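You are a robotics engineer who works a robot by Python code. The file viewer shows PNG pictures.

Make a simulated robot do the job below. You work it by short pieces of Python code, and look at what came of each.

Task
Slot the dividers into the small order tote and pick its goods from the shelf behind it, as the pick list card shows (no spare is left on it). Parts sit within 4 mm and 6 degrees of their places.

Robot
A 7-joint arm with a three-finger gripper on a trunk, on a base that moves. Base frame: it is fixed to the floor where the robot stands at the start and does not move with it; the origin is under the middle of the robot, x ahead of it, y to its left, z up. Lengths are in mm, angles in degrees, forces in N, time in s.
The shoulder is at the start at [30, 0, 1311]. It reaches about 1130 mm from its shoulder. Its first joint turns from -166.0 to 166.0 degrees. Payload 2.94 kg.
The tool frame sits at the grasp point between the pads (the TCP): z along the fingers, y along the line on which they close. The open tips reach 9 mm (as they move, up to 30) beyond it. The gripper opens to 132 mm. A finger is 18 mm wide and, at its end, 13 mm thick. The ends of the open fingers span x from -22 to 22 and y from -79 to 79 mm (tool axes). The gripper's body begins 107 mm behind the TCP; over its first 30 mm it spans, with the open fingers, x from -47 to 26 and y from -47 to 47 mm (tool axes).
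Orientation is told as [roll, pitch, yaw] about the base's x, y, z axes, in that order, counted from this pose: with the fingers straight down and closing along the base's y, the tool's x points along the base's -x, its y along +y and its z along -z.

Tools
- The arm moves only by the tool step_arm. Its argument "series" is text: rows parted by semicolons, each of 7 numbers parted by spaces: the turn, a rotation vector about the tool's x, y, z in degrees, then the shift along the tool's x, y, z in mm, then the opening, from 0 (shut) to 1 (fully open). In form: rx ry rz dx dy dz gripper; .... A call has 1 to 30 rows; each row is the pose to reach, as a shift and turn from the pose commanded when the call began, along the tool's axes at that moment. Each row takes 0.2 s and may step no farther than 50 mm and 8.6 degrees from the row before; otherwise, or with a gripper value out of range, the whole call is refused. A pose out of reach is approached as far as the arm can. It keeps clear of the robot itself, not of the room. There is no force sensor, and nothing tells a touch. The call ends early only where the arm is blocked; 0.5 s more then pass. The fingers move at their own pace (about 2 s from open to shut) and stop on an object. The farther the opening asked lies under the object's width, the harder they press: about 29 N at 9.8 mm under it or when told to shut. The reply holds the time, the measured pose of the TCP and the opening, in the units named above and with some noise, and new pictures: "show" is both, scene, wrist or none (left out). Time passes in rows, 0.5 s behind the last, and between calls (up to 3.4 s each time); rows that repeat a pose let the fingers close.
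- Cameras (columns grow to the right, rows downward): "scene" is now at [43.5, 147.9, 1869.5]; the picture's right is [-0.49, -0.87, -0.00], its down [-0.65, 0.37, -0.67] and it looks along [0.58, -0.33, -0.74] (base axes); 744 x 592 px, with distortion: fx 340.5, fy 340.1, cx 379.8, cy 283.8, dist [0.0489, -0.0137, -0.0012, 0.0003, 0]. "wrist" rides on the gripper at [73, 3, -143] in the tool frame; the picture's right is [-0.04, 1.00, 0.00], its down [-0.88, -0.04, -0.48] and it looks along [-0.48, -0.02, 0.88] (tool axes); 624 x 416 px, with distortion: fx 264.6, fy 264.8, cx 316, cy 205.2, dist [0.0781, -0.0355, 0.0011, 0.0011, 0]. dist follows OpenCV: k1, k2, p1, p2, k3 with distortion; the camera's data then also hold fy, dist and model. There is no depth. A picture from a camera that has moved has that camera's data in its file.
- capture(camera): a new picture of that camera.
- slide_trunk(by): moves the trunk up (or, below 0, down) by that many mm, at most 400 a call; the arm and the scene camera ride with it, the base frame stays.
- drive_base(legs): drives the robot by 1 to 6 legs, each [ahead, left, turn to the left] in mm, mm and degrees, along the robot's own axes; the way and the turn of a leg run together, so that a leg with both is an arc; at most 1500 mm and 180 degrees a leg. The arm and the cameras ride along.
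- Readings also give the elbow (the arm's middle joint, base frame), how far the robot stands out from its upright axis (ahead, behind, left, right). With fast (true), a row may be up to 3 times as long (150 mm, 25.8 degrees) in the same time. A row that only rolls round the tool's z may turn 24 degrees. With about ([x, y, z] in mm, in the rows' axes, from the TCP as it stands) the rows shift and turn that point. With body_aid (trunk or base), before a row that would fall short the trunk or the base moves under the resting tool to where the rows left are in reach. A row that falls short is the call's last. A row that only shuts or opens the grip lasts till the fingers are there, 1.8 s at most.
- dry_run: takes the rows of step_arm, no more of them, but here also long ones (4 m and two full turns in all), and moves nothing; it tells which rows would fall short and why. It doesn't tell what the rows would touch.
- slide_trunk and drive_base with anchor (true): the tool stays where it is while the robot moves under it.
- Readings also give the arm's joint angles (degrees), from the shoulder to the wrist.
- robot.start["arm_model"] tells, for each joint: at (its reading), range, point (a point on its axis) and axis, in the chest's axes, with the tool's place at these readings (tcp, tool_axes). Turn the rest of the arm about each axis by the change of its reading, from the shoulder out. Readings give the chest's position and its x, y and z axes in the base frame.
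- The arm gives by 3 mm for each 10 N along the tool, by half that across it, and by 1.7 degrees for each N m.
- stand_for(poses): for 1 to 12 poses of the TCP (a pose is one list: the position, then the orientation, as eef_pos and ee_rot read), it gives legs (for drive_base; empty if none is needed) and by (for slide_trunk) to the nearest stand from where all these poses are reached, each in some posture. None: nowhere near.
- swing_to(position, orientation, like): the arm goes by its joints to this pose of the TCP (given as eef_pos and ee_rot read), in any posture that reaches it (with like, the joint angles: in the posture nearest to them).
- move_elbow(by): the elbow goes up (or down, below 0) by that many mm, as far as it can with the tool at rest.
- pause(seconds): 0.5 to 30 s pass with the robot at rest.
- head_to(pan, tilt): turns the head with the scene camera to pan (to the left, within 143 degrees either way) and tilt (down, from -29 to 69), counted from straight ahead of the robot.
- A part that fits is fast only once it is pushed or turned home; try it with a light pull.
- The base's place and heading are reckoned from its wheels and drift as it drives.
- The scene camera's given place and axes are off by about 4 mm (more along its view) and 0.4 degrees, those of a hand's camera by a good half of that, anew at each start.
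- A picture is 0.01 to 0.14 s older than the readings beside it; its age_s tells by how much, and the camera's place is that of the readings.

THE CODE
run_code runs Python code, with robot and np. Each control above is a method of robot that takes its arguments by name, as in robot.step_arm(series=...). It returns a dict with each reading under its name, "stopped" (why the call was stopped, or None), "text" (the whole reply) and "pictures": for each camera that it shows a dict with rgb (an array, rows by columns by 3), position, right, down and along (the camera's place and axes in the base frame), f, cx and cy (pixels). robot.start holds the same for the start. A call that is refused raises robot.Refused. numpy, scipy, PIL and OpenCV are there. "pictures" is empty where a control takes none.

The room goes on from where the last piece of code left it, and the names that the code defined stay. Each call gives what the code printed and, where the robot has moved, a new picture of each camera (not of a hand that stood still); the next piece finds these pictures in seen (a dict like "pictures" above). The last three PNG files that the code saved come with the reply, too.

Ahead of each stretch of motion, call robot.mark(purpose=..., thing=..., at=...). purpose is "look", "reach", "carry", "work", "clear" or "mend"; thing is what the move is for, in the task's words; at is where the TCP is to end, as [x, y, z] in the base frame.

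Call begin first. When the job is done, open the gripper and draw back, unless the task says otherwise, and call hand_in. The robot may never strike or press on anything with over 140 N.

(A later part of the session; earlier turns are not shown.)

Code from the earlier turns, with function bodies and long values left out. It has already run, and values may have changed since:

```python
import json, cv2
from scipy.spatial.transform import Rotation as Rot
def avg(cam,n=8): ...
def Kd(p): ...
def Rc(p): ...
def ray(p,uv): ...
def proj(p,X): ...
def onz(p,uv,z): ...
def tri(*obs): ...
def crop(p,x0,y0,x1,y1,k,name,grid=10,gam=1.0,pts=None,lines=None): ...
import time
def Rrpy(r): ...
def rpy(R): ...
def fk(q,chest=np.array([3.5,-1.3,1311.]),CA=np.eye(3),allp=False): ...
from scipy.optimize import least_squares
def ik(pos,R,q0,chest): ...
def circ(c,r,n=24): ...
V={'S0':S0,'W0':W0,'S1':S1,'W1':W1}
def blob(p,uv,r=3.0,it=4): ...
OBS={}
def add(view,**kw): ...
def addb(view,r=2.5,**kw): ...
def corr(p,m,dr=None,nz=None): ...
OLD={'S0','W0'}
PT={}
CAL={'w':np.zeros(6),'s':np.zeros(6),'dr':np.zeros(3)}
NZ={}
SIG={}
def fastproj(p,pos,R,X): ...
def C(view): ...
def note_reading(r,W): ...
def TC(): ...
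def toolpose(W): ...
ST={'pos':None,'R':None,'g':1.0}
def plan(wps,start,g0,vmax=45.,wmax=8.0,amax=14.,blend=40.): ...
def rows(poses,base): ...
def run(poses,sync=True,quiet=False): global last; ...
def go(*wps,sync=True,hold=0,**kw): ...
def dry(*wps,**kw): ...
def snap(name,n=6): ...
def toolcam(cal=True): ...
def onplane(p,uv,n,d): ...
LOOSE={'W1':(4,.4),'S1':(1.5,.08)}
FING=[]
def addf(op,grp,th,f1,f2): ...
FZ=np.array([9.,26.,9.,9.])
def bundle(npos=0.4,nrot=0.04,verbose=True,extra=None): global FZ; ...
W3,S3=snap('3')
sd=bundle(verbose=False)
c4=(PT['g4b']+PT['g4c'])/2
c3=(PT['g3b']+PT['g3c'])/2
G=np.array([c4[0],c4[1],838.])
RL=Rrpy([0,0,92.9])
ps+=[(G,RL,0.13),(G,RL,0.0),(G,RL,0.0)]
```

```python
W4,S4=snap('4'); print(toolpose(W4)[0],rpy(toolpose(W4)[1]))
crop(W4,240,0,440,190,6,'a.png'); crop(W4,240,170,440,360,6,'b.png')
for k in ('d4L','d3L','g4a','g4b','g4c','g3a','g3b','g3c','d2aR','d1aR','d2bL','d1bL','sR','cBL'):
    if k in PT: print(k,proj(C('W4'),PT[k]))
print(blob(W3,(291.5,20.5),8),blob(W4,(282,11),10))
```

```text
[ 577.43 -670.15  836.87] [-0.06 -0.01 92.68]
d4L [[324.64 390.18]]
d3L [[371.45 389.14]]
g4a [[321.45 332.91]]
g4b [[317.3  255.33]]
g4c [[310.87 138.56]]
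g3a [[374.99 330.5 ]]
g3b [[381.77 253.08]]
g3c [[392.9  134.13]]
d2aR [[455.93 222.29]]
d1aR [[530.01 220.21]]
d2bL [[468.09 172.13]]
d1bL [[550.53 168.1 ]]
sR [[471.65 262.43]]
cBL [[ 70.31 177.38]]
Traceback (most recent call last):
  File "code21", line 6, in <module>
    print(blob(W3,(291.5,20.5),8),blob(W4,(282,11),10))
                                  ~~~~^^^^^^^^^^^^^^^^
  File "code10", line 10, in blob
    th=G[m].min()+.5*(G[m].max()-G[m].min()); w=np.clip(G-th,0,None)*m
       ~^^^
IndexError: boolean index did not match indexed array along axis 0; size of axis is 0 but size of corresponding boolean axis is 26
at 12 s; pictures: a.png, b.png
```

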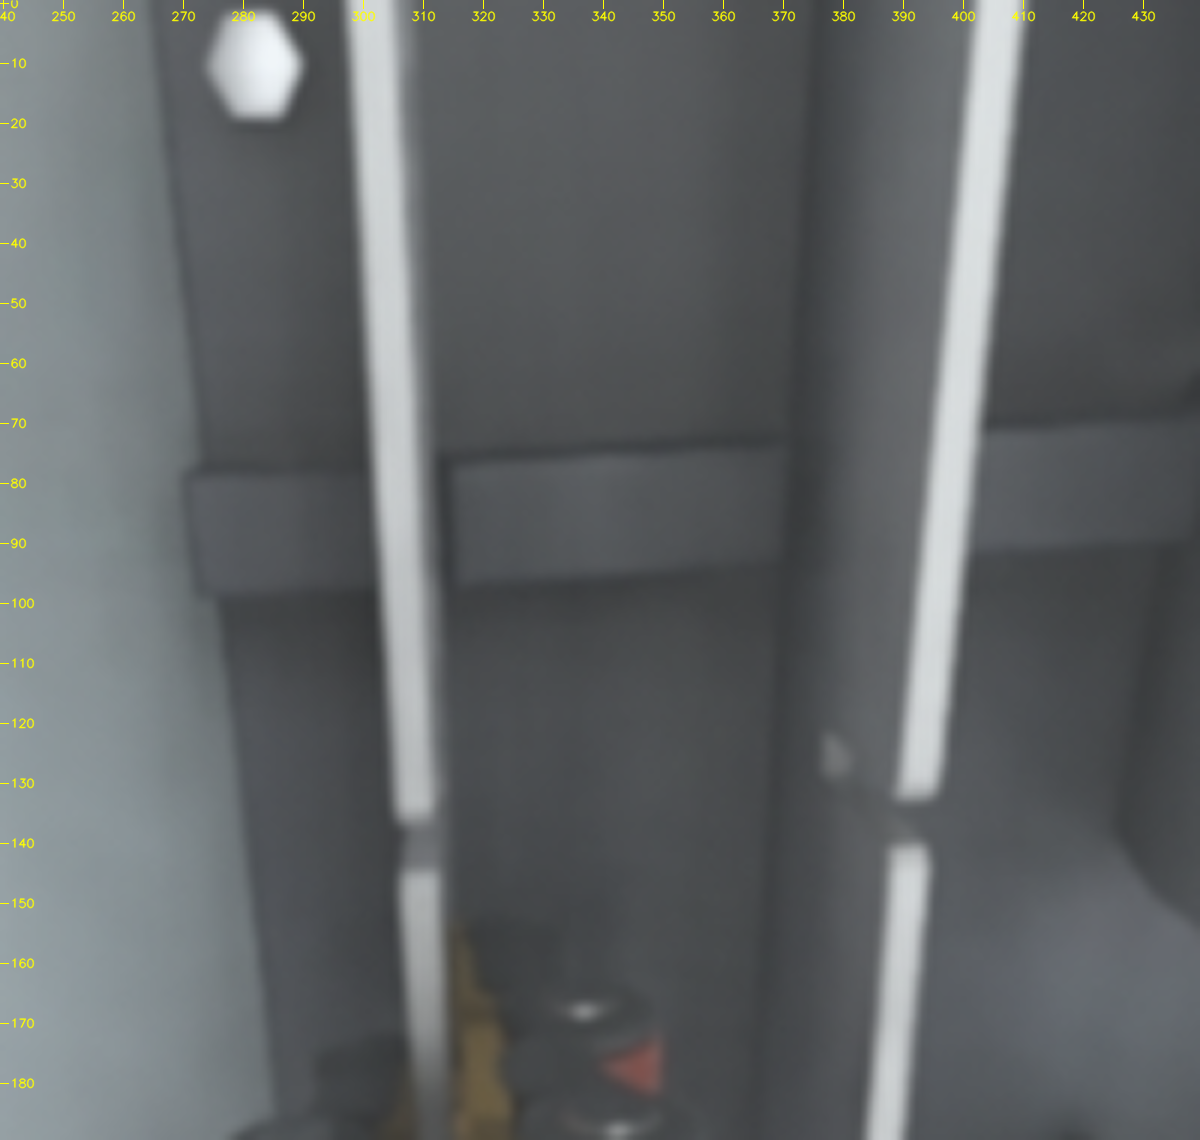

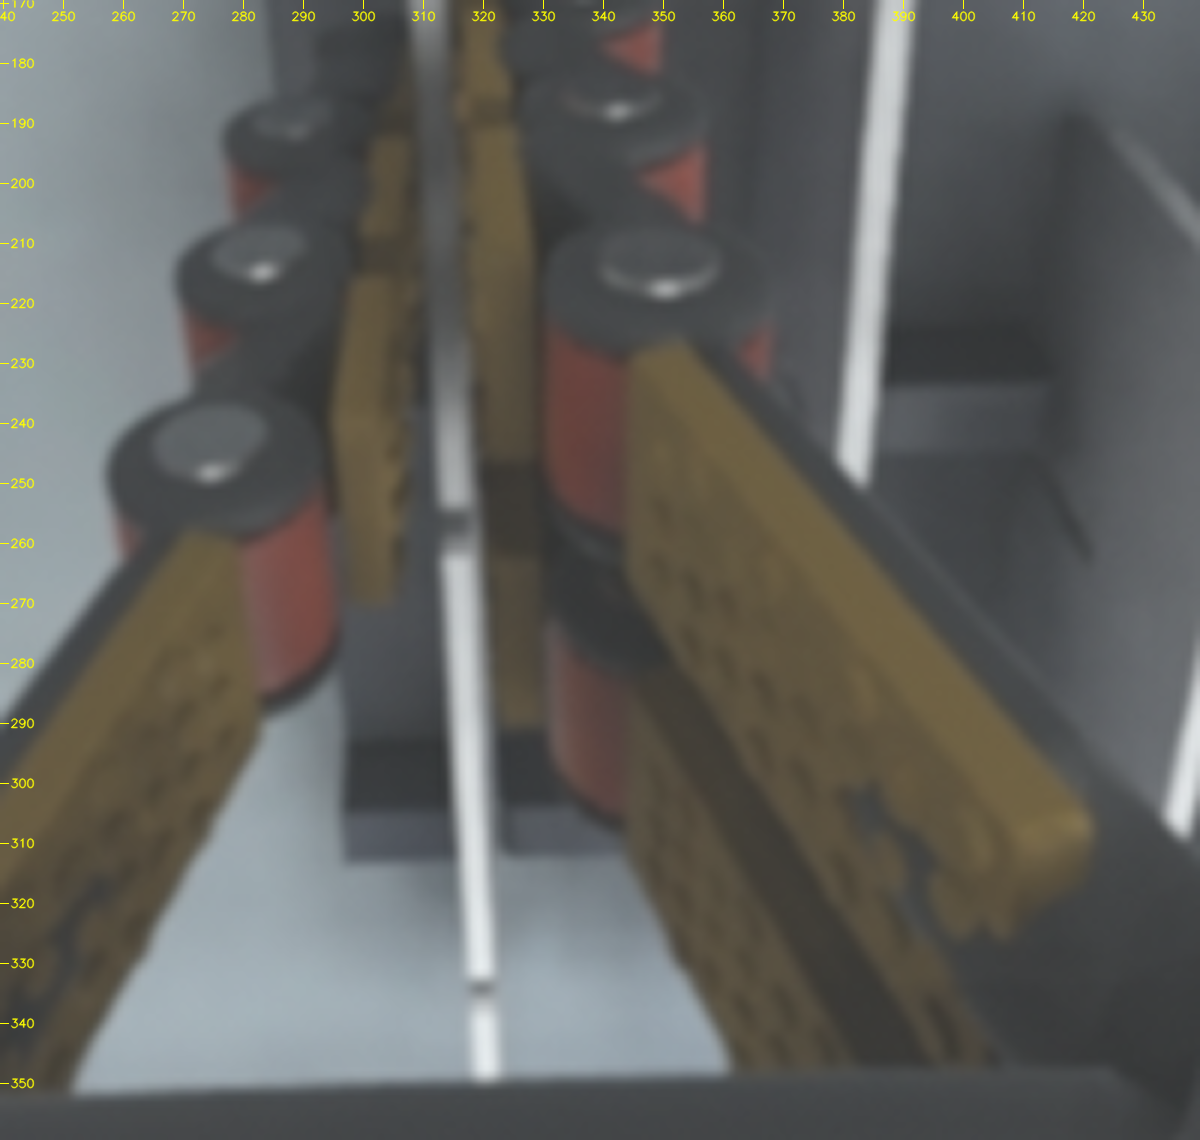

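```python
add('W4',g3c=(391.7,136.5),d2aR=(454.5,224.5)); del OBS[('W4','d2aR')]
add('W4',sR2=(282,10.3)); add('W3',sR2=(291.4,20.7))
crop(W4,420,140,560,250,8,'c.png')
robot.mark(purpose='carry',thing='long divider',at=[556,-202,840])
up=G+[0,0,92]; A=np.array([560,-292,930.])
r=go((up,RL,0,35),(A,RL,0,40),blend=28,sync=True,hold=1)
```

```text
t 16.1 stop None pos [ 559.98 -292.17  927.88] rpy [-0.02  0.01 92.67] err [-0.02 -0.17 -2.12] [-0.01 -0.02 -0.23] open 3.0 q [9.1, 17.9, 43.8, 105.8, 0.2, 12.2, -101.6] chest [120.1, -227.7, 1309.4]
at 16 s; pictures: scene, wrist, c.png
```

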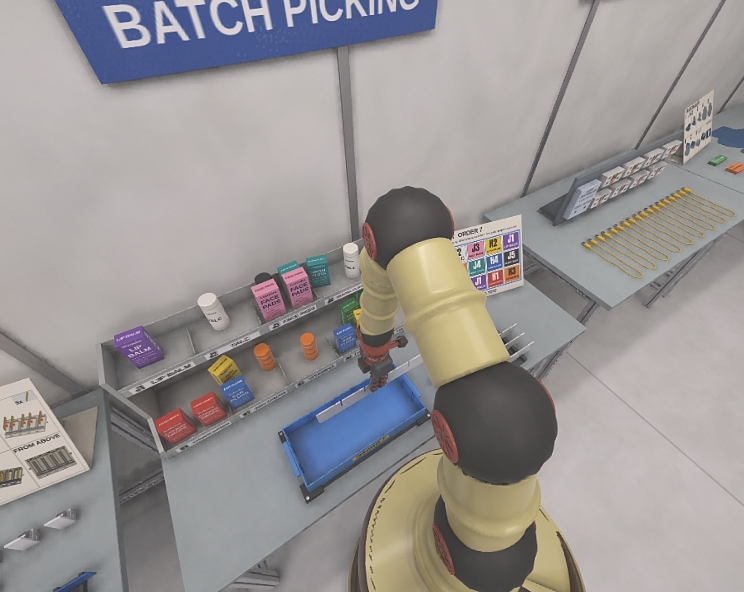

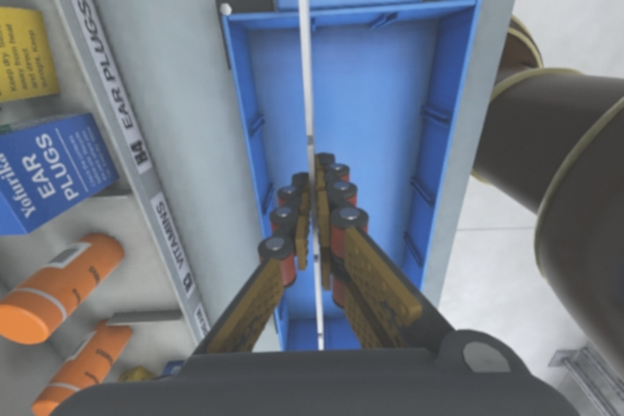

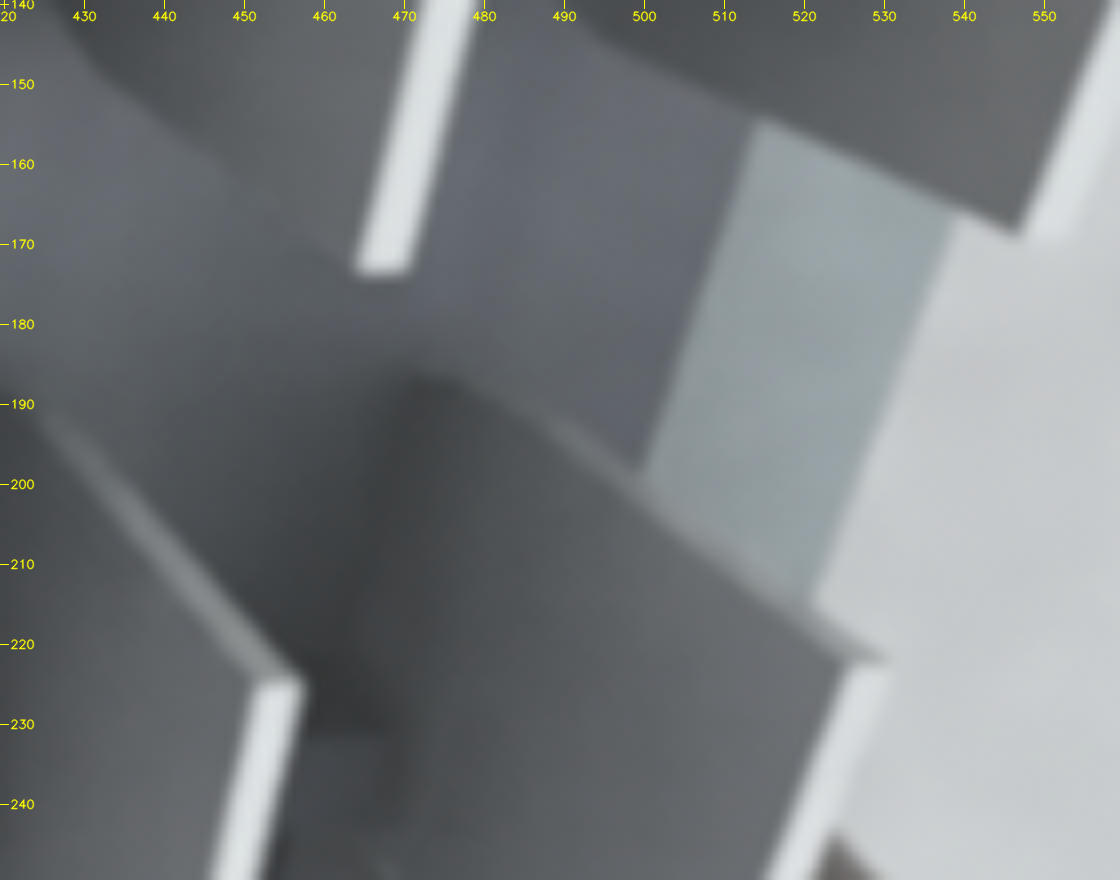

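```python
W5,S5=snap('5'); print(toolpose(W5)[0],rpy(toolpose(W5)[1]))
crop(W5,230,0,500,150,5,'a.png'); crop(W5,230,130,480,360,5,'b.png'); crop(S5,280,330,480,510,6,'c.png')
for k in ('rBR','rFR','rBL','rFL','sFR','sBR'):
    if k in PT: print(k,proj(C('W5'),PT[k]))
```

```text
[ 559.98 -292.17  927.88] [-0.02  0.01 92.67]
rBR [[220.74  13.  ]]
rFR [[478.67  -2.36]]
rBL [[281.68 355.99]]
rFL [[409.09 352.93]]
sFR [[463.98  -6.88]]
sBR [[224.61   7.06]]
at 16 s; pictures: a.png, b.png, c.png
```

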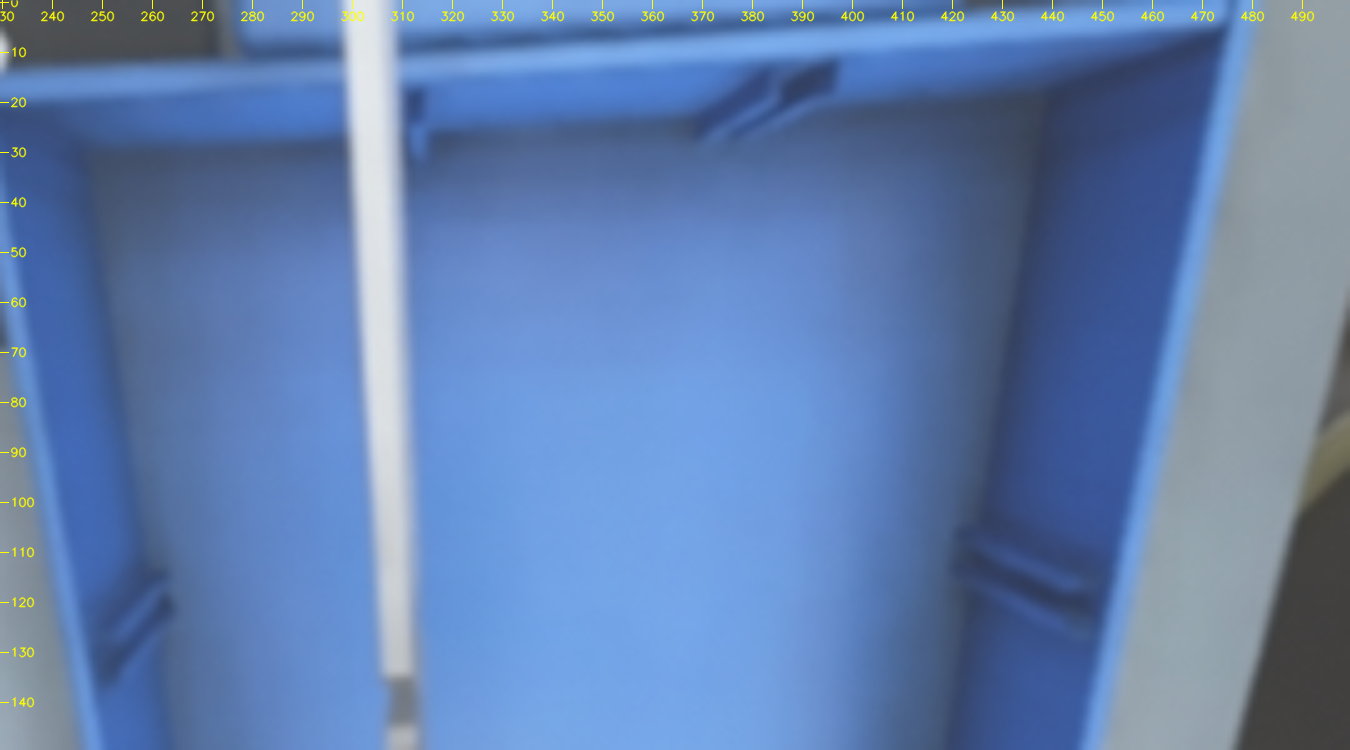

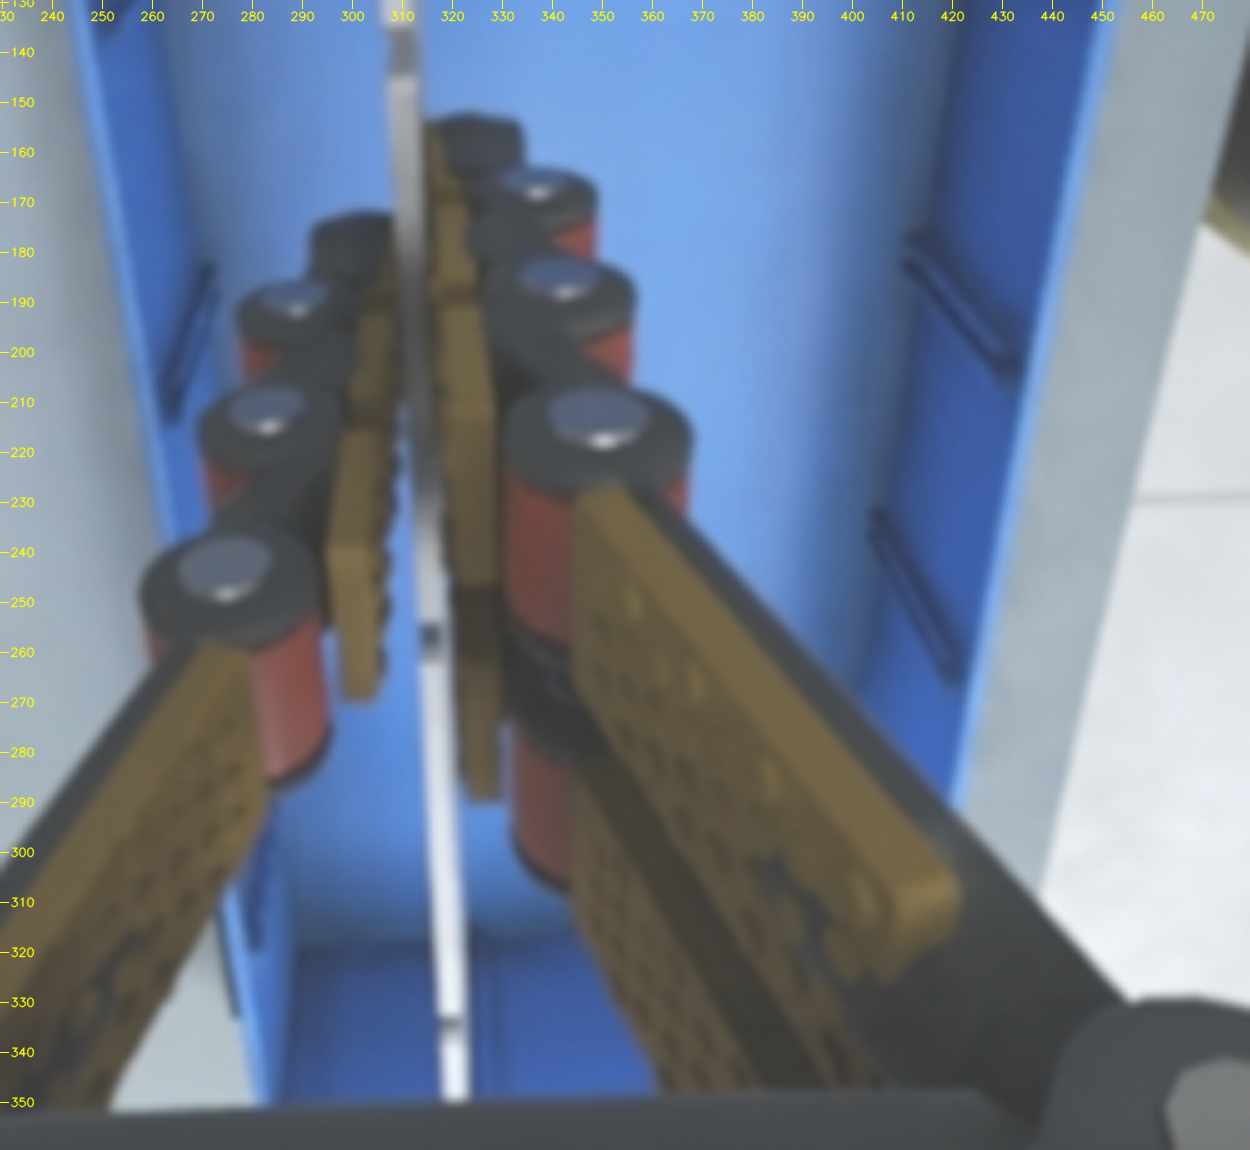

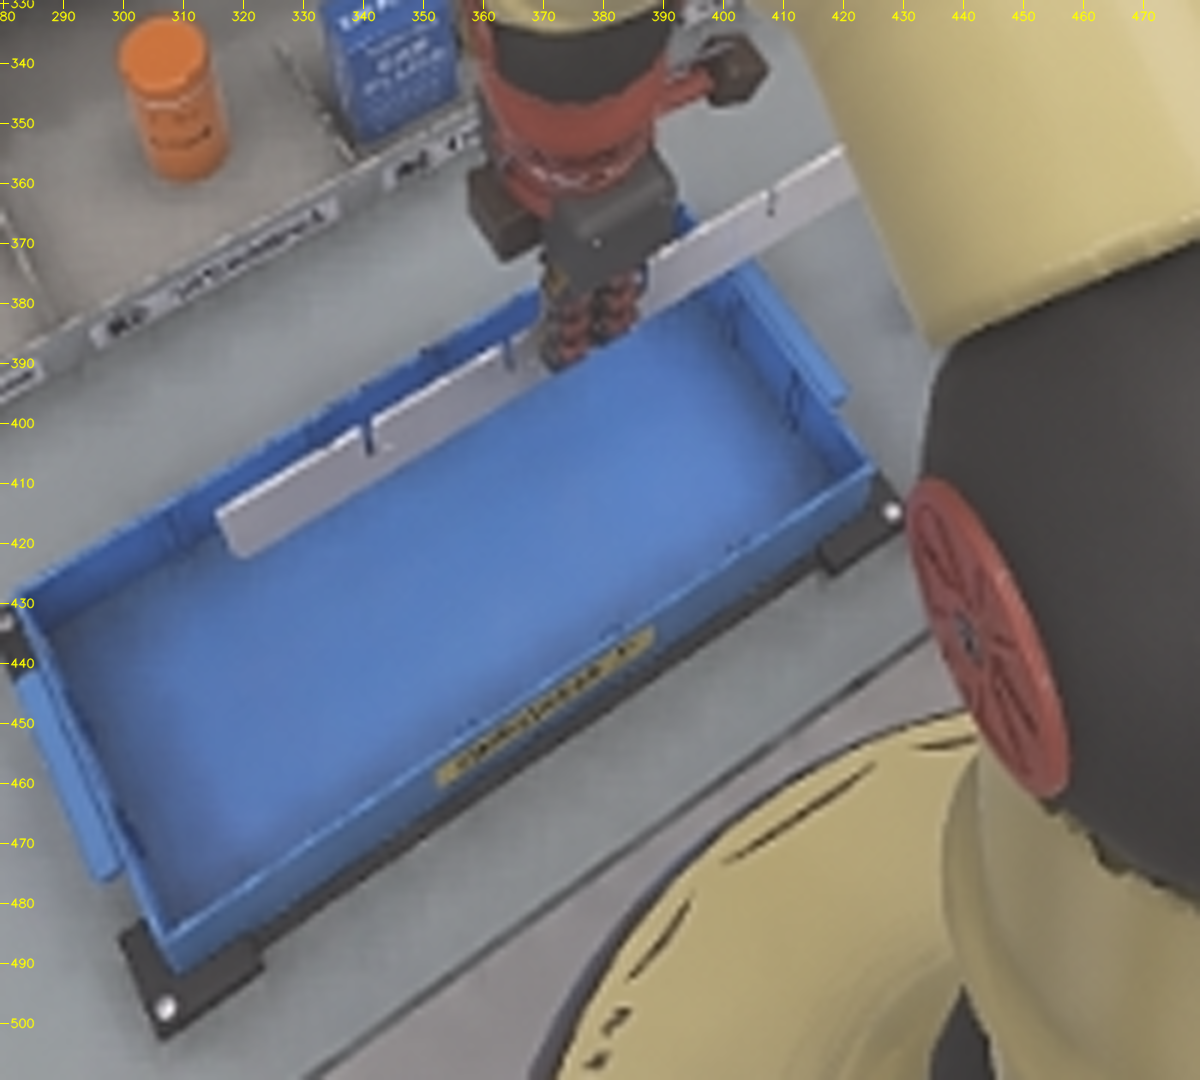

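```python
def cropn(p,x0,y0,x1,y1,k,name,**kw):
    q=dict(p); g=p['rgbf'].copy(); sub=g[y0:y1,x0:x1]; lo_,hi_=np.percentile(sub,1,axis=(0,1)),np.percentile(sub,99,axis=(0,1))
    q['rgb']=np.clip((g-lo_)/(hi_-lo_)*255,0,255).astype(np.uint8); crop(q,x0,y0,x1,y1,k,name,**kw)
V['W5']=W5=avg('wrist',24)
cropn(W5,355,0,485,50,10,'a.png',grid=5); cropn(W5,410,90,470,140,16,'b.png',grid=5); cropn(W5,210,0,330,50,10,'c.png',grid=5)
```

```text
at 16 s; pictures: a.png, b.png, c.png
```

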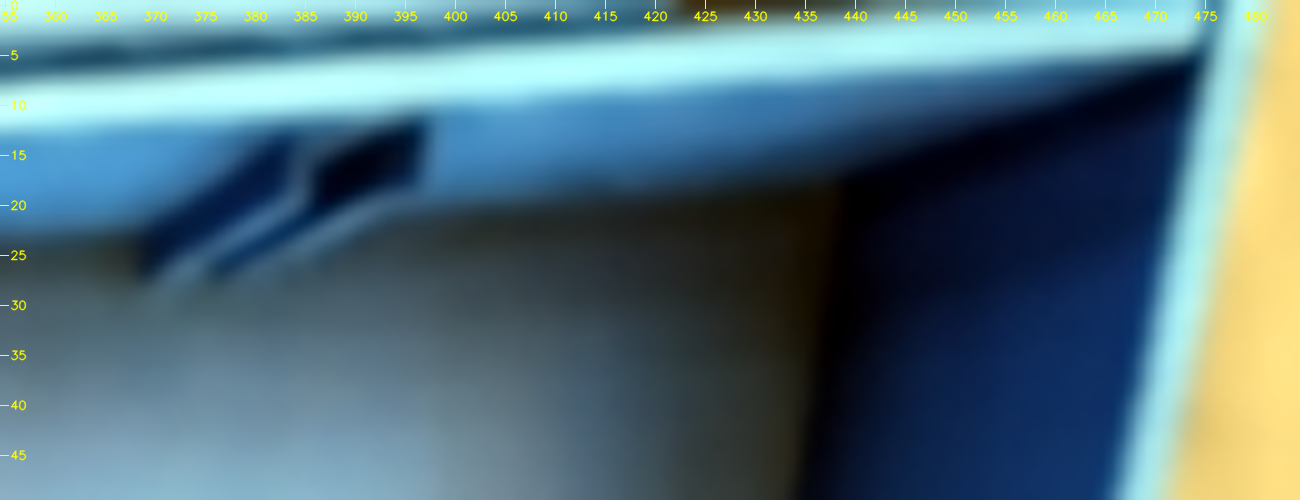

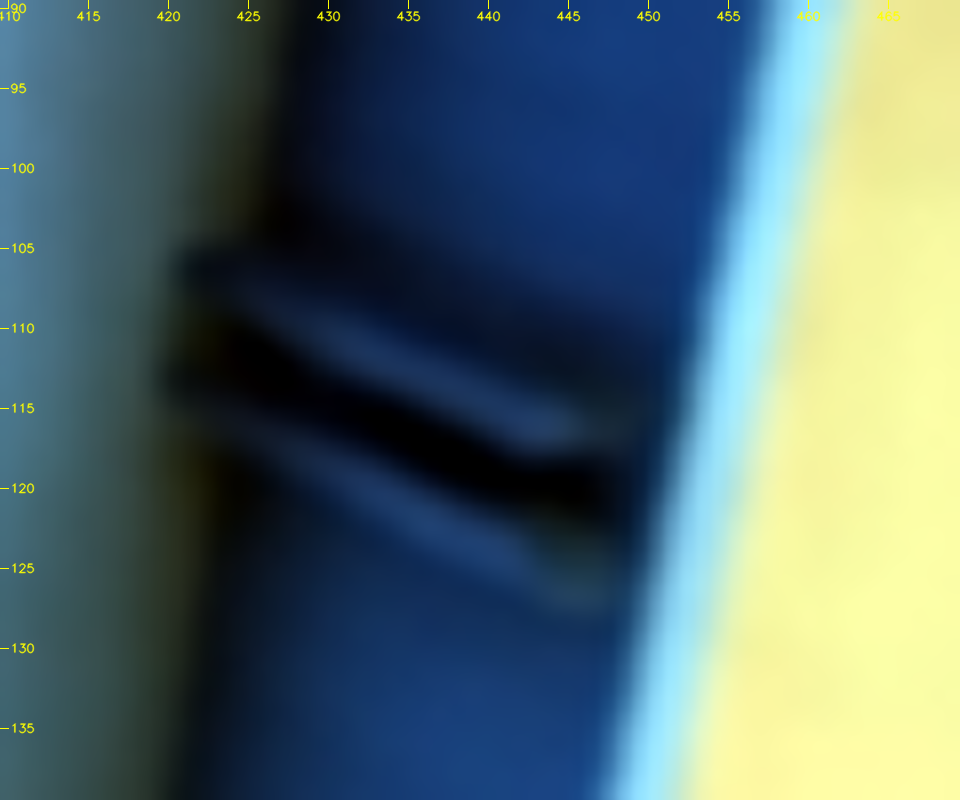

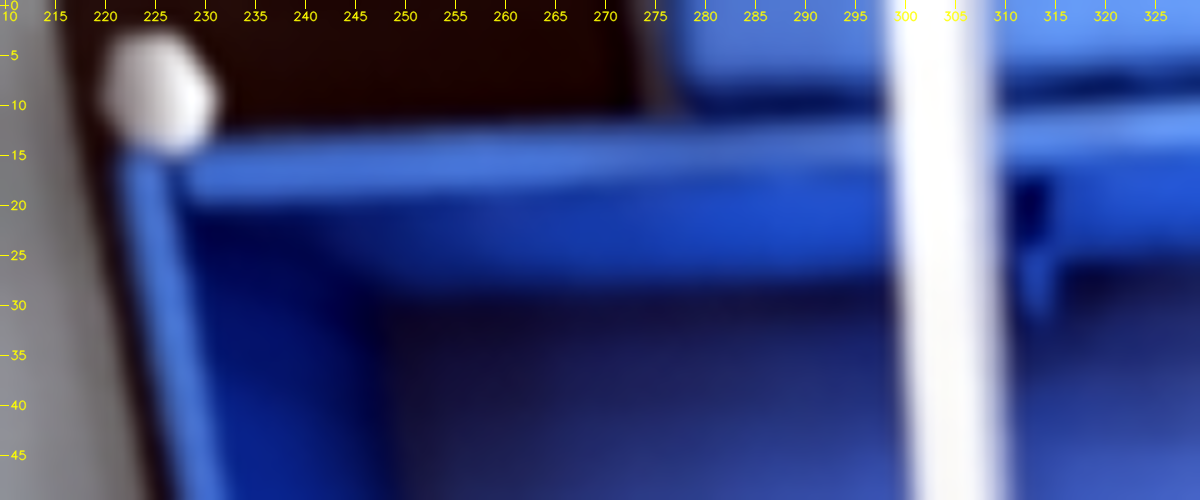

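```python
from scipy.ndimage import map_coordinates, gaussian_filter1d
def edgepts(view,A,B,n=12,w=2.5,chan=None,pol=0,t0=.05,t1=.95,mask=None,minc=3):
    """measured pixels of the edge nearest to the projected 3D segment; pol: sign of the gradient along the left normal"""
    p=C(view) if isinstance(view,str) else view; img=p['rgbf']@np.array(chan if chan is not None else [1/3]*3); out=[]
    A,B=np.array(A,float),np.array(B,float)
    for t in np.linspace(t0,t1,n):
        X=A+t*(B-A)
        if (X-p['position'])@p['along']<20: continue
        a,b=proj(p,[X,X+(B-A)*1e-3]); d=(b-a)/np.linalg.norm(b-a); nn=np.array([-d[1],d[0]])
        if not(2<a[0]<img.shape[1]-3 and 2<a[1]<img.shape[0]-3): continue
        if mask is not None and not mask(a): continue
        s=np.arange(-w-1,w+1.01,.1); pr=np.mean([map_coordinates(img,[a[1]+s*nn[1]+k*d[1],a[0]+s*nn[0]+k*d[0]],order=3,mode='nearest') for k in (-1.5,0,1.5)],0)
        g=gaussian_filter1d(pr,4,order=1,mode='nearest')*10; g=np.abs(g) if pol==0 else g*pol
        g[np.abs(s)>w]=-1e9; i=g.argmax()
        if abs(s[i])>w-.15 or g[i]<minc: continue
        out.append(a+s[i]*nn)
    return np.array(out).reshape(-1,2)
TP=np.array([527.3,-203.5,2.9,841.,382.,168.,3.,783.]) # cx cy yaw zrim Linner Winner wall zfloor
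def TW(x,y,z,tp=None):
    tp=TP if tp is None else tp; c,s=np.cos(np.radians(tp[2])),np.sin(np.radians(tp[2])); return np.array([tp[0]+c*x-s*y,tp[1]+s*x+c*y,z])
def TF(X):
    c,s=np.cos(np.radians(TP[2])),np.sin(np.radians(TP[2])); X=np.array(X,float); d=X[...,:2]-TP[:2]
    return np.stack([c*d[...,0]+s*d[...,1],-s*d[...,0]+c*d[...,1],X[...,2]],-1)
def tedge(name,tp=None):
    tp=TP if tp is None else tp; side,kind=name; o=tp[6] if kind=='o' else 0; a,b=tp[5]/2+o,tp[4]/2+o; z=tp[7] if kind=='f' else tp[3]
    c={'F':((-a,b),(-a,-b)),'R':((-a,-b),(a,-b)),'B':((a,-b),(a,b)),'L':((a,b),(-a,b))}[side]
    return TW(*c[0],z,tp),TW(*c[1],z,tp)
def tlines(): return [tedge(s+k) for s in 'FRBL' for k in 'oif']
add('W4',d2aR=(454.6,224.3),d2bL=(467.2,173.8),d1aR=(528,222.3),d1bL=(549.7,169.5))
add('W5',sBR=(225.5,8.6),rBR=(221.2,14.6))
for k in ('sFL','sFR'): OBS[('S5',k)]=blob(S5,np.array(OBS[('S1',k)])+[.7,-.3],2)
sd=bundle()
crop(C('W5'),200,0,500,360,4,'a.png',lines=tlines(),grid=20)
```

```text
fingers [[-0.2, 0.0], [0.2, -0.3], [0.2, -0.4], [-0.0, 0.3], [-0.2, -0.1], [-0.3, 0.0], [0.4, -0.7], [0.5, -0.1], [-0.1, 0.4], [0.2, 0.8], [-0.4, 0.1], [-0.5, 0.2], [-0.3, -0.2], [-0.6, -0.1], [0.2, 0.3]] [ 7.98 27.95 28.07 26.  ]
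S0 rms 0.21 nz [-0.08 -0.14 -0.09 -0.    0.02 -0.02] []
S1 rms 0.19 nz [ 0.22  0.59 -0.45 -0.04  0.01  0.04] []
S2 rms 0.06 nz [ 0.01 -0.01  0.05 -0.   -0.01  0.  ] []
S5 rms 0.02 nz [ 0.06  0.09  0.02  0.02 -0.01  0.01] []
W0 rms 0.26 nz [ 0.07  0.14  0.23  0.02 -0.02  0.01] [('yBR', [0.4, -1.0])]
W1 rms 0.21 nz [-0.54  6.58 -1.47 -0.38 -0.08  0.02] []
W2 rms 0.14 nz [ 0.15 -0.2   0.17 -0.   -0.01 -0.03] []
W3 rms 0.14 nz [ 0.05  0.61 -0.13  0.01 -0.    0.03] []
W4 rms 0.17 nz [-0.35 -0.42 -0.25 -0.02  0.01  0.  ] []
W5 rms 0.05 nz [ 0.08 -0.18  0.04 -0.01 -0.01 -0.  ] []
{'w': array([ 0.82, -2.06,  0.43, -0.07,  0.25, -0.08]), 's': array([ 1.56,  1.97,  4.92, -0.29, -0.01,  0.02]), 'dr': array([-0.89,  0.69,  0.25])} sd [0.33 0.54 0.89 0.09 0.09 0.08 2.24 2.27 1.81 0.11 0.11 0.1  1.01 1.08 0.07] cost 67.63089814966445
at 16 s; pictures: a.png
```

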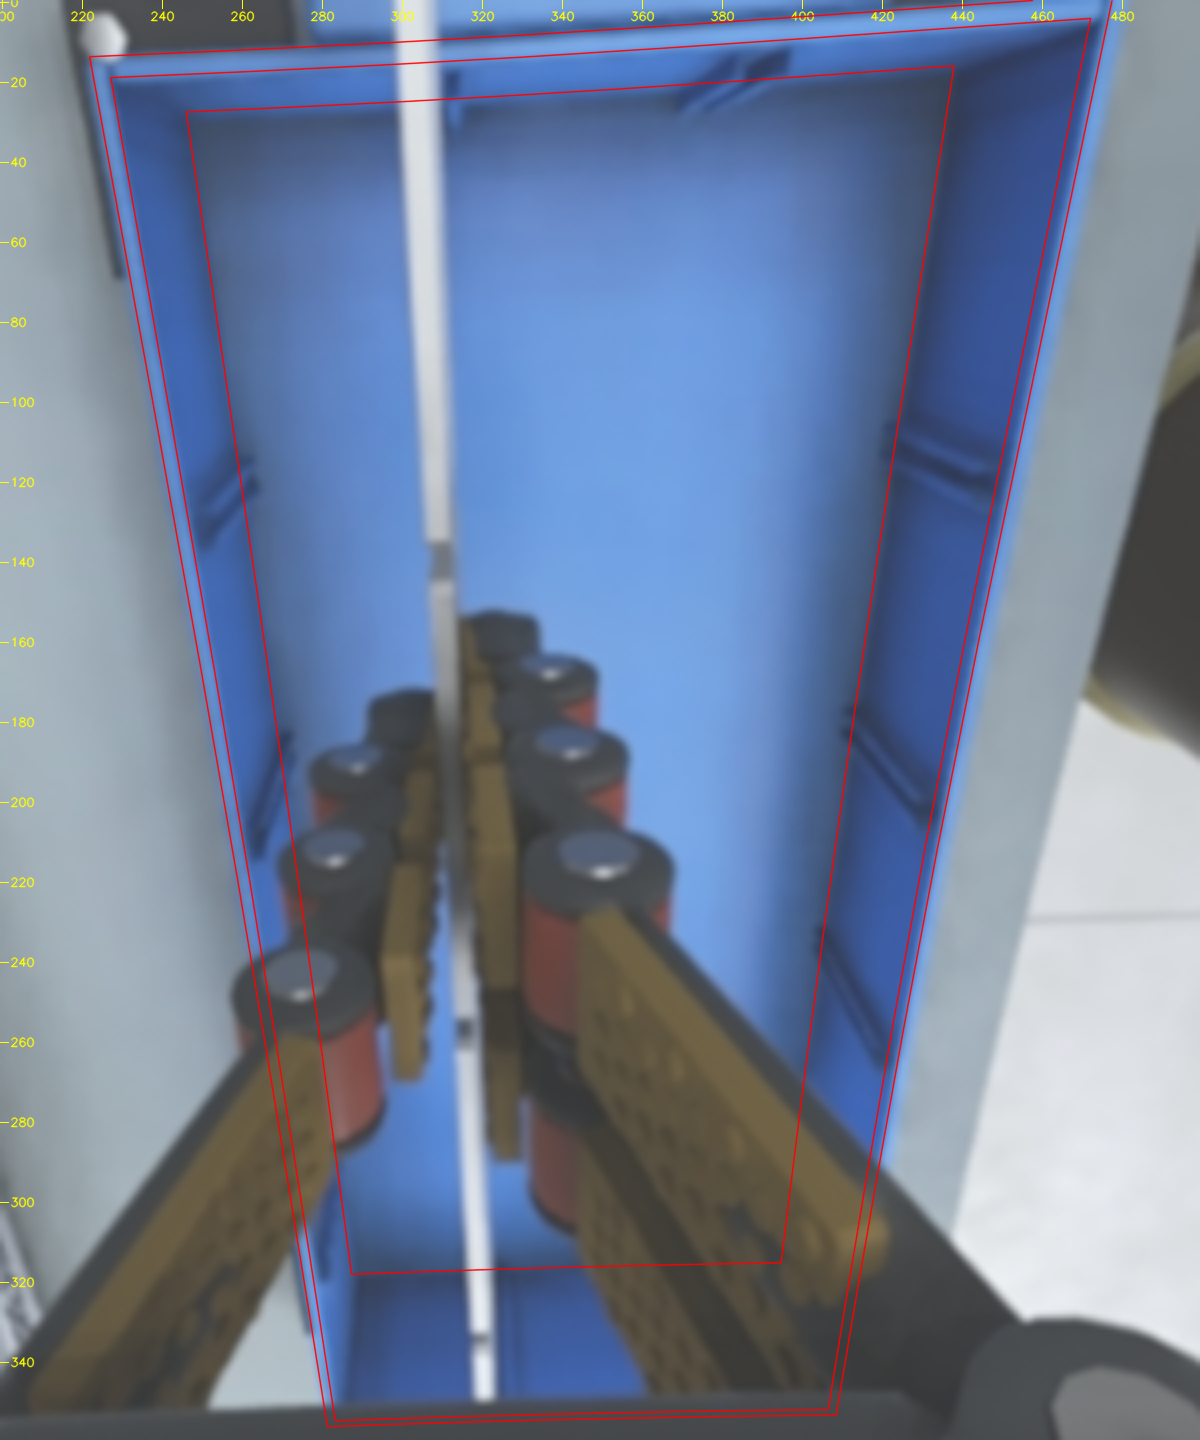

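```python
EDG=[]
BR=[-1,0,1]; LUM=[.2,.4,.4]
def addE(view,name,**kw):
    sg=kw.pop('sg',.5); P=edgepts(view,*tedge(name),**kw)
    if len(P): EDG.append((view,name,P,sg))
    return P
def dist_line(p,pos,R,A,B,uv):
    K,d=Kd(p); n=cv2.undistortPointsIter(uv.reshape(-1,1,2),K,d,None,None,(3,30,1e-9)).reshape(-1,2); n=np.c_[n,np.ones(len(n))]
    l=np.cross((A-pos)@R,(B-pos)@R); return n@l/np.hypot(l[0],l[1])*p['f']
EDG.clear()
m5=lambda a: (a[1]<215 and (a[0]<290 or a[0]>318)) or (a[0]>420 and a[1]<285)
for nm,ch in (('Fi',LUM),('Bi',LUM),('Ri',LUM),('Fo',BR),('Bo',BR)):
    P=addE('W5',nm,chan=ch,mask=m5,n=24,w=3,t0=.03,t1=.97); q=C('W5'); print(nm,len(P),dist_line(q,q['position'],Rc(q),*tedge(nm),P).round(1))
for v,nm,ch,mk in (('W2','Bo',BR,lambda a:a[1]<345),('W2','Fo',BR,lambda a:295<a[1]<343),('S1','Bo',BR,None),('S0','Bo',BR,None),('S2','Bo',BR,None),('W1','Bo',BR,lambda a:a[0]>492),('W0','Bo',BR,lambda a:a[0]<410),
      ('W1','Lo',BR,lambda a:a[1]<100 or a[1]>151),('W1','Li',LUM,None)):
    P=addE(v,nm,chan=ch,mask=mk,n=14,w=2.2,sg=.5); q=C(v); print(v,nm,len(P),dist_line(q,q['position'],Rc(q),*tedge(nm),P).round(1) if len(P) else '')
```

```text
Fi 6 [2.4 2.6 2.7 2.7 2.6 2.7]
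Bi 10 [ 0.5  0.5  0.4  0.3 -0.1 -0.  -0.   0.  -0.1 -0.4]
Ri 17 [-0.6 -0.7 -0.5 -0.7 -0.5 -0.4 -0.7 -1.8 -0.9 -0.5 -0.3 -0.2 -0.2 -0.7 -0.8 -1.  -1. ]
Fo 3 [2.6 2.7 2.7]
Bo 10 [1.2 1.  0.7 0.6 0.6 0.5 0.4 0.5 0.3 0.4]
W2 Bo 8 [0.5 0.6 0.8 0.4 0.5 0.8 0.4 0.5]
W2 Fo 5 [1.2 0.9 1.5 1.1 1.1]
S1 Bo 14 [0.6 0.5 0.6 0.5 0.5 0.6 0.4 0.4 0.6 0.4 0.3 0.5 0.4 0.4]
S0 Bo 14 [0.7 0.5 0.5 0.4 0.4 0.6 0.4 0.4 0.5 0.3 0.4 0.5 0.4 0.5]
S2 Bo 14 [0.6 0.4 0.7 0.5 0.5 0.6 0.5 0.4 0.6 0.3 0.5 0.5 0.4 0.6]
W1 Bo 7 [-0.   0.3 -0.1 -0.  -0.1 -0.3 -0.1]
W0 Bo 9 [0.8 0.5 0.5 0.4 0.5 0.8 0.5 0.4 0.6]
W1 Lo 4 [0.3 0.3 0.1 0.3]
W1 Li 14 [ 0.1  0.1  0.2 -0.3 -0.5 -0.4 -0.4 -0.5 -0.5 -0.4 -0.5 -0.4  0.  -0.2]
at 16 s; pictures: none, as the robot has not moved
```

```python
ENC={}
def bundle(npos=0.4,nrot=0.04,verbose=True,extra=None):
    global FZ,TP
    names=sorted({k for v,k in OBS if sum(1 for a,b in OBS if b==k)>1}); views=sorted({v for v,k in OBS}|{e[0] for e in EDG})
    for k in names:
        if k not in PT: PT[k]=tri(*[(C(v),uv) for (v,kk),uv in OBS.items() if kk==k])[0]
    ix={k:i for i,k in enumerate(names)}
    per={v:[(ix[k],uv,SIG.get(k,0.15 if k[0]=='s' else 0.35)) for (vv,k),uv in OBS.items() if vv==v and k in ix] for v in views}
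    pe={v:[] for v in views}
    for v,nm,P,sg in EDG:
        K,d=Kd(V[v]); n=cv2.undistortPointsIter(P.reshape(-1,1,2),K,d,None,None,(3,30,1e-9)).reshape(-1,2); pe[v].append((nm,np.c_[n,np.ones(len(n))],sg*np.sqrt(max(1,len(P)/4))))
    x0=np.r_[CAL['w'],CAL['s'],CAL['dr'],np.concatenate([NZ.get(v,np.zeros(6)) for v in views]),np.concatenate([PT[k] for k in names]),TP,FZ]
    n0=15+6*len(views); T0=toolcam(False); nf=len(FZ); nt=len(TP)
    Rv={v:Rc(V[v]) for v in views}; RT=Rc(T0)
    def f(x,show=False):
        P=x[n0:-nf-nt].reshape(-1,3); tp=x[-nf-nt:-nf]; fz=x[-nf:]; res=[x[:3]/2.5,x[3:6]/.25,x[6:9]/4,x[9:12]/.4,x[12:14]/5,x[14:15]/.4,(fz[:1]-8.5)/1,(fz[1:]-26)/20,(tp[6:7]-3)/.5,(tp[7:8]-783)/10]
        a,b=tp[5]/2+tp[6],tp[4]/2+tp[6]
        for k,(u,w) in dict(rFL=(-a,b),rFR=(-a,-b),rBR=(a,-b),rBL=(a,b)).items(): res.append((P[ix[k]]-TW(u,w,tp[3],tp))/.3)
        Mw=Rot.from_rotvec(np.radians(x[3:6])).as_matrix(); Ms=Rot.from_rotvec(np.radians(x[9:12])).as_matrix()
        X=np.array([[xx,sd_*op/2,fz[g]] for uv,sd_,xx,op,g in FING]); e=fastproj(T0,T0['position']+RT@x[:3],RT@Mw,X)-np.array([a[0] for a in FING]); res.append(e.ravel()/.8)
        Nz=Rot.from_rotvec(np.radians(x[15:n0].reshape(-1,6)[:,3:])).as_matrix()
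        for j,v in enumerate(views):
            nz=x[15+6*j:21+6*j]; a,b=LOOSE.get(v,(npos,nrot)); res+= [nz[:3]/a,nz[3:]/b]
            p=V[v]; sc=p['f']>300; pos=p['position']+Rv[v]@(x[6:9] if sc else x[:3])+nz[:3]; R=Nz[j]@Rv[v]@(Ms if sc else Mw)
            if v in OLD:
                c,s_=np.cos(np.radians(x[14])),np.sin(np.radians(x[14])); Z=np.array([[c,-s_,0],[s_,c,0],[0,0,1]]); pos=Z@pos+np.r_[x[12:14],0]; R=Z@R
            for nm,n,sg in pe[v]:
                A,B=tedge(nm,tp); l=np.cross((A-pos)@R,(B-pos)@R); e=n@l/np.hypot(l[0],l[1])*p['f']; z=e/sg; res.append(z/(1+(z/1.5)**2)**.25)
                if show: print('   ',v,nm,'%.2f %.2f'%(e.mean(),e.std()))
            if not per[v]: continue
            I=[a[0] for a in per[v]]; e=fastproj(p,pos,R,P[I])-np.array([a[1] for a in per[v]])
            sg=np.array([a[2] for a in per[v]])[:,None]; z=e/sg; z=z/(1+(z/2.5)**2)**.25
            res.append(z.ravel())
            if show: print(v,'rms %.2f'%np.sqrt((e**2).mean()),'nz',nz,[(names[i],ee.round(1).tolist()) for i,ee in zip(I,e) if np.abs(ee).max()>.7])
        if extra: res.append(np.array(extra({k:P[i] for k,i in ix.items()},tp)))
        return np.concatenate(res)
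    s=least_squares(f,x0,method='lm',max_nfev=len(x0)*25); x=s.x; FZ=x[-nf:]; TP=x[-nf-nt:-nf]
    CAL['w'],CAL['s'],CAL['dr']=x[:6],x[6:12],x[12:15]
    for j,v in enumerate(views): NZ[v]=x[15+6*j:21+6*j]
    for k,i in ix.items(): PT[k]=x[n0+3*i:n0+3*i+3]
    sd=np.sqrt(np.diag(np.linalg.inv(s.jac.T@s.jac)))
    if verbose: f(x,True)
    print(CAL,'cost',s.cost,'\nTP',TP,'sd',sd[-nf-nt:-nf])
    return {k:sd[n0+3*i:n0+3*i+3] for k,i in ix.items()}
def flat(P,tp):
    z=np.array([P[k][2] for k in P if k[0] in 'dg']); 
    return np.r_[(z-z.mean())/.3,(np.array([P[k][2] for k in ('sFL','sFR','sBL')])-P['sBR'][2])/.3]
TP[0]-=1; TP[5]+=2.3
def remeasure():
    EDG.clear()
    for nm,ch in (('Fi',LUM),('Bi',LUM),('Ri',LUM),('Fo',BR),('Bo',BR)): addE('W5',nm,chan=ch,mask=m5,n=24,w=2.2,t0=.03,t1=.97,sg=.3)
    for v,nm,ch,mk in (('W2','Bo',BR,lambda a:a[1]<345),('W2','Fo',BR,lambda a:295<a[1]<343),('S1','Bo',BR,None),('W1','Bo',BR,lambda a:a[0]>492),('W0','Bo',BR,lambda a:a[0]<410),('W1','Lo',BR,lambda a:a[1]<100 or a[1]>151)):
        addE(v,nm,chan=ch,mask=mk,n=14,w=2.2,sg=.6)
remeasure()
t=time.time(); sd=bundle(extra=flat); print(time.time()-t)
for k in sorted(PT):
    if k[0] in 'dgs': print(k,PT[k],TF(PT[k]))
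```

```text
S0 rms 0.21 nz [-0.07 -0.15 -0.09 -0.    0.02 -0.02] []
    S1 Bo 0.26 0.08
S1 rms 0.19 nz [ 0.16  0.58 -0.55 -0.04  0.01  0.04] []
S2 rms 0.05 nz [ 0.01 -0.01  0.05 -0.   -0.    0.  ] []
S5 rms 0.02 nz [ 0.05  0.1   0.03  0.02 -0.01  0.01] []
    W0 Bo 0.16 0.16
W0 rms 0.27 nz [ 0.06  0.16  0.29  0.02 -0.02  0.01] [('yBR', [0.4, -1.0])]
    W1 Bo -0.18 0.14
    W1 Lo 0.05 0.06
W1 rms 0.27 nz [-1.19  5.32 -1.4  -0.25 -0.13  0.05] [('sFL', [-1.1, -0.4]), ('rBL', [0.1, 0.8]), ('d4L', [0.7, 0.1])]
    W2 Bo 0.27 0.17
    W2 Fo 0.12 0.17
W2 rms 0.15 nz [ 0.06 -0.27  0.26 -0.01 -0.01 -0.02] []
W3 rms 0.15 nz [ 0.03  0.67 -0.08  0.02 -0.01  0.03] []
W4 rms 0.18 nz [-0.32 -0.32 -0.2  -0.01  0.01  0.  ] []
    W5 Fi 0.02 0.10
    W5 Bi -0.08 0.14
    W5 Ri 0.04 0.39
    W5 Fo 0.04 0.08
    W5 Bo 0.07 0.10
W5 rms 0.09 nz [ 0.18 -0.26 -0.2  -0.02 -0.01 -0.  ] []
{'w': array([ 0.91, -2.1 ,  0.42, -0.09,  0.23, -0.14]), 's': array([ 1.85,  2.37,  4.57, -0.26, -0.02, -0.02]), 'dr': array([-1.19,  0.69,  0.26])} cost 84.54595474477489 
TP [ 526.26 -203.66    3.08  843.12  380.71  168.84    3.25  783.  ] sd [ 0.52  0.58  0.09  1.16  0.75  0.46  0.12 10.  ]
13.455122709274292
d1aL [ 441.2  -492.83  842.16] [-100.49 -284.18  842.16]
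d1aR [ 450.66 -660.4   842.2 ] [-100.06 -452.01  842.2 ]
d1bL [ 452.13 -692.96  842.14] [-100.34 -484.6   842.14]
d1bR [ 461.56 -860.78  842.16] [ -99.96 -652.69  842.16]
d2aL [ 483.36 -490.29  842.13] [ -58.26 -283.9   842.13]
d2aR [ 492.32 -658.53  842.35] [ -58.36 -452.38  842.35]
d2bL [ 493.83 -690.55  842.17] [ -58.58 -484.44  842.17]
d2bR [ 503.16 -858.9   842.17] [ -58.32 -653.05  842.17]
d3L [ 524.91 -481.42  842.24] [ -16.29 -277.29  842.24]
d3R [ 545.87 -863.96  842.16] [ -15.94 -660.4   842.16]
d4L [ 567.11 -479.47  842.33] [  25.95 -277.6   842.33]
d4R [ 587.85 -861.77  842.16] [  26.1  -660.47  842.16]
g3a [ 529.04 -557.45  842.09] [ -16.26 -353.42  842.09]
g3b [ 533.02 -634.02  842.15] [ -16.41 -430.09  842.15]
g3c [ 537.07 -710.88  842.13] [ -16.49 -507.07  842.13]
g3d [ 541.86 -788.06  842.15] [ -15.86 -584.39  842.15]
g4a [ 571.05 -555.13  842.08] [  25.81 -353.37  842.08]
g4b [ 575.01 -631.72  842.12] [  25.65 -430.06  842.12]
g4c [ 579.08 -708.48  842.12] [  25.59 -506.93  842.12]
sBL [611.62   5.87 795.31] [ 96.51 204.64 795.31]
sBR [ 633.65 -401.45  795.3 ] [  96.59 -203.28  795.3 ]
sFL [418.1   -4.48 795.43] [-97.29 204.72 795.43]
sFR [ 439.63 -411.62  795.29] [ -97.69 -202.99  795.29]
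sR [ 430.69 -578.07  783.56] [-115.58 -368.72  783.56]
sR2 [ 597.37 -770.43  772.5 ] [  40.52 -569.77  772.5 ]
at 16 s; pictures: none, as the robot has not moved
```

```python
q=C('W5'); th=np.radians(TP[2]); ex=np.array([np.cos(th),np.sin(th),0]); ey=np.array([-np.sin(th),np.cos(th),0]); c0=np.r_[TP[:2],0]
def onx(p,uv,x): 
    th=np.radians(TP[2]); ex=np.array([np.cos(th),np.sin(th),0]); return TF(onplane(p,uv,ex,np.r_[TP[:2],0]@ex+x))
def ony(p,uv,y): 
    th=np.radians(TP[2]); ey=np.array([-np.sin(th),np.cos(th),0]); return TF(onplane(p,uv,ey,np.r_[TP[:2],0]@ey+y))
print(onx(q,[(424,107.5),(434,112),(444,116.5),(424,115.3),(434,120.3),(442,124),(420.3,105.5),(419.8,113.3)],-80.6))
def ribs(gap=4.8,t=2.4,d=4,zb=786,zt=838,px=28.15,py=76.75,oy=0):
    L=[]; a,b=TP[5]/2-d,TP[4]/2-d
    for s in (-1,1):
        for k in (-1.5,-.5,.5,1.5):
            for o in (-gap/2-t,-gap/2,gap/2,gap/2+t): L.append((TW(s*a,k*py+o+oy,zb),TW(s*a,k*py+o+oy,zt)))
        for k in (-1,1):
            for o in (-gap/2-t,-gap/2,gap/2,gap/2+t): L.append((TW(k*px+o,s*b,zb),TW(k*px+o,s*b,zt)))
    return L
cropn(q,395,95,465,275,7,'a.png',grid=10,lines=ribs(oy=1.2)); cropn(q,295,0,405,45,11,'b.png',grid=5,lines=ribs(oy=1.2));cropn(q,270,285,370,355,11,'c.png',grid=5,lines=ribs(oy=1.2))
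```

```text
[[ -80.6  -117.65  790.11]
 [ -80.6  -117.53  815.44]
 [ -80.6  -117.42  836.8 ]
 [ -80.6  -110.87  793.21]
 [ -80.6  -110.91  818.52]
 [ -80.6  -111.16  835.75]
 [ -80.6  -117.99  779.36]
 [ -80.6  -110.75  781.15]]
at 16 s; pictures: a.png, b.png, c.png
```

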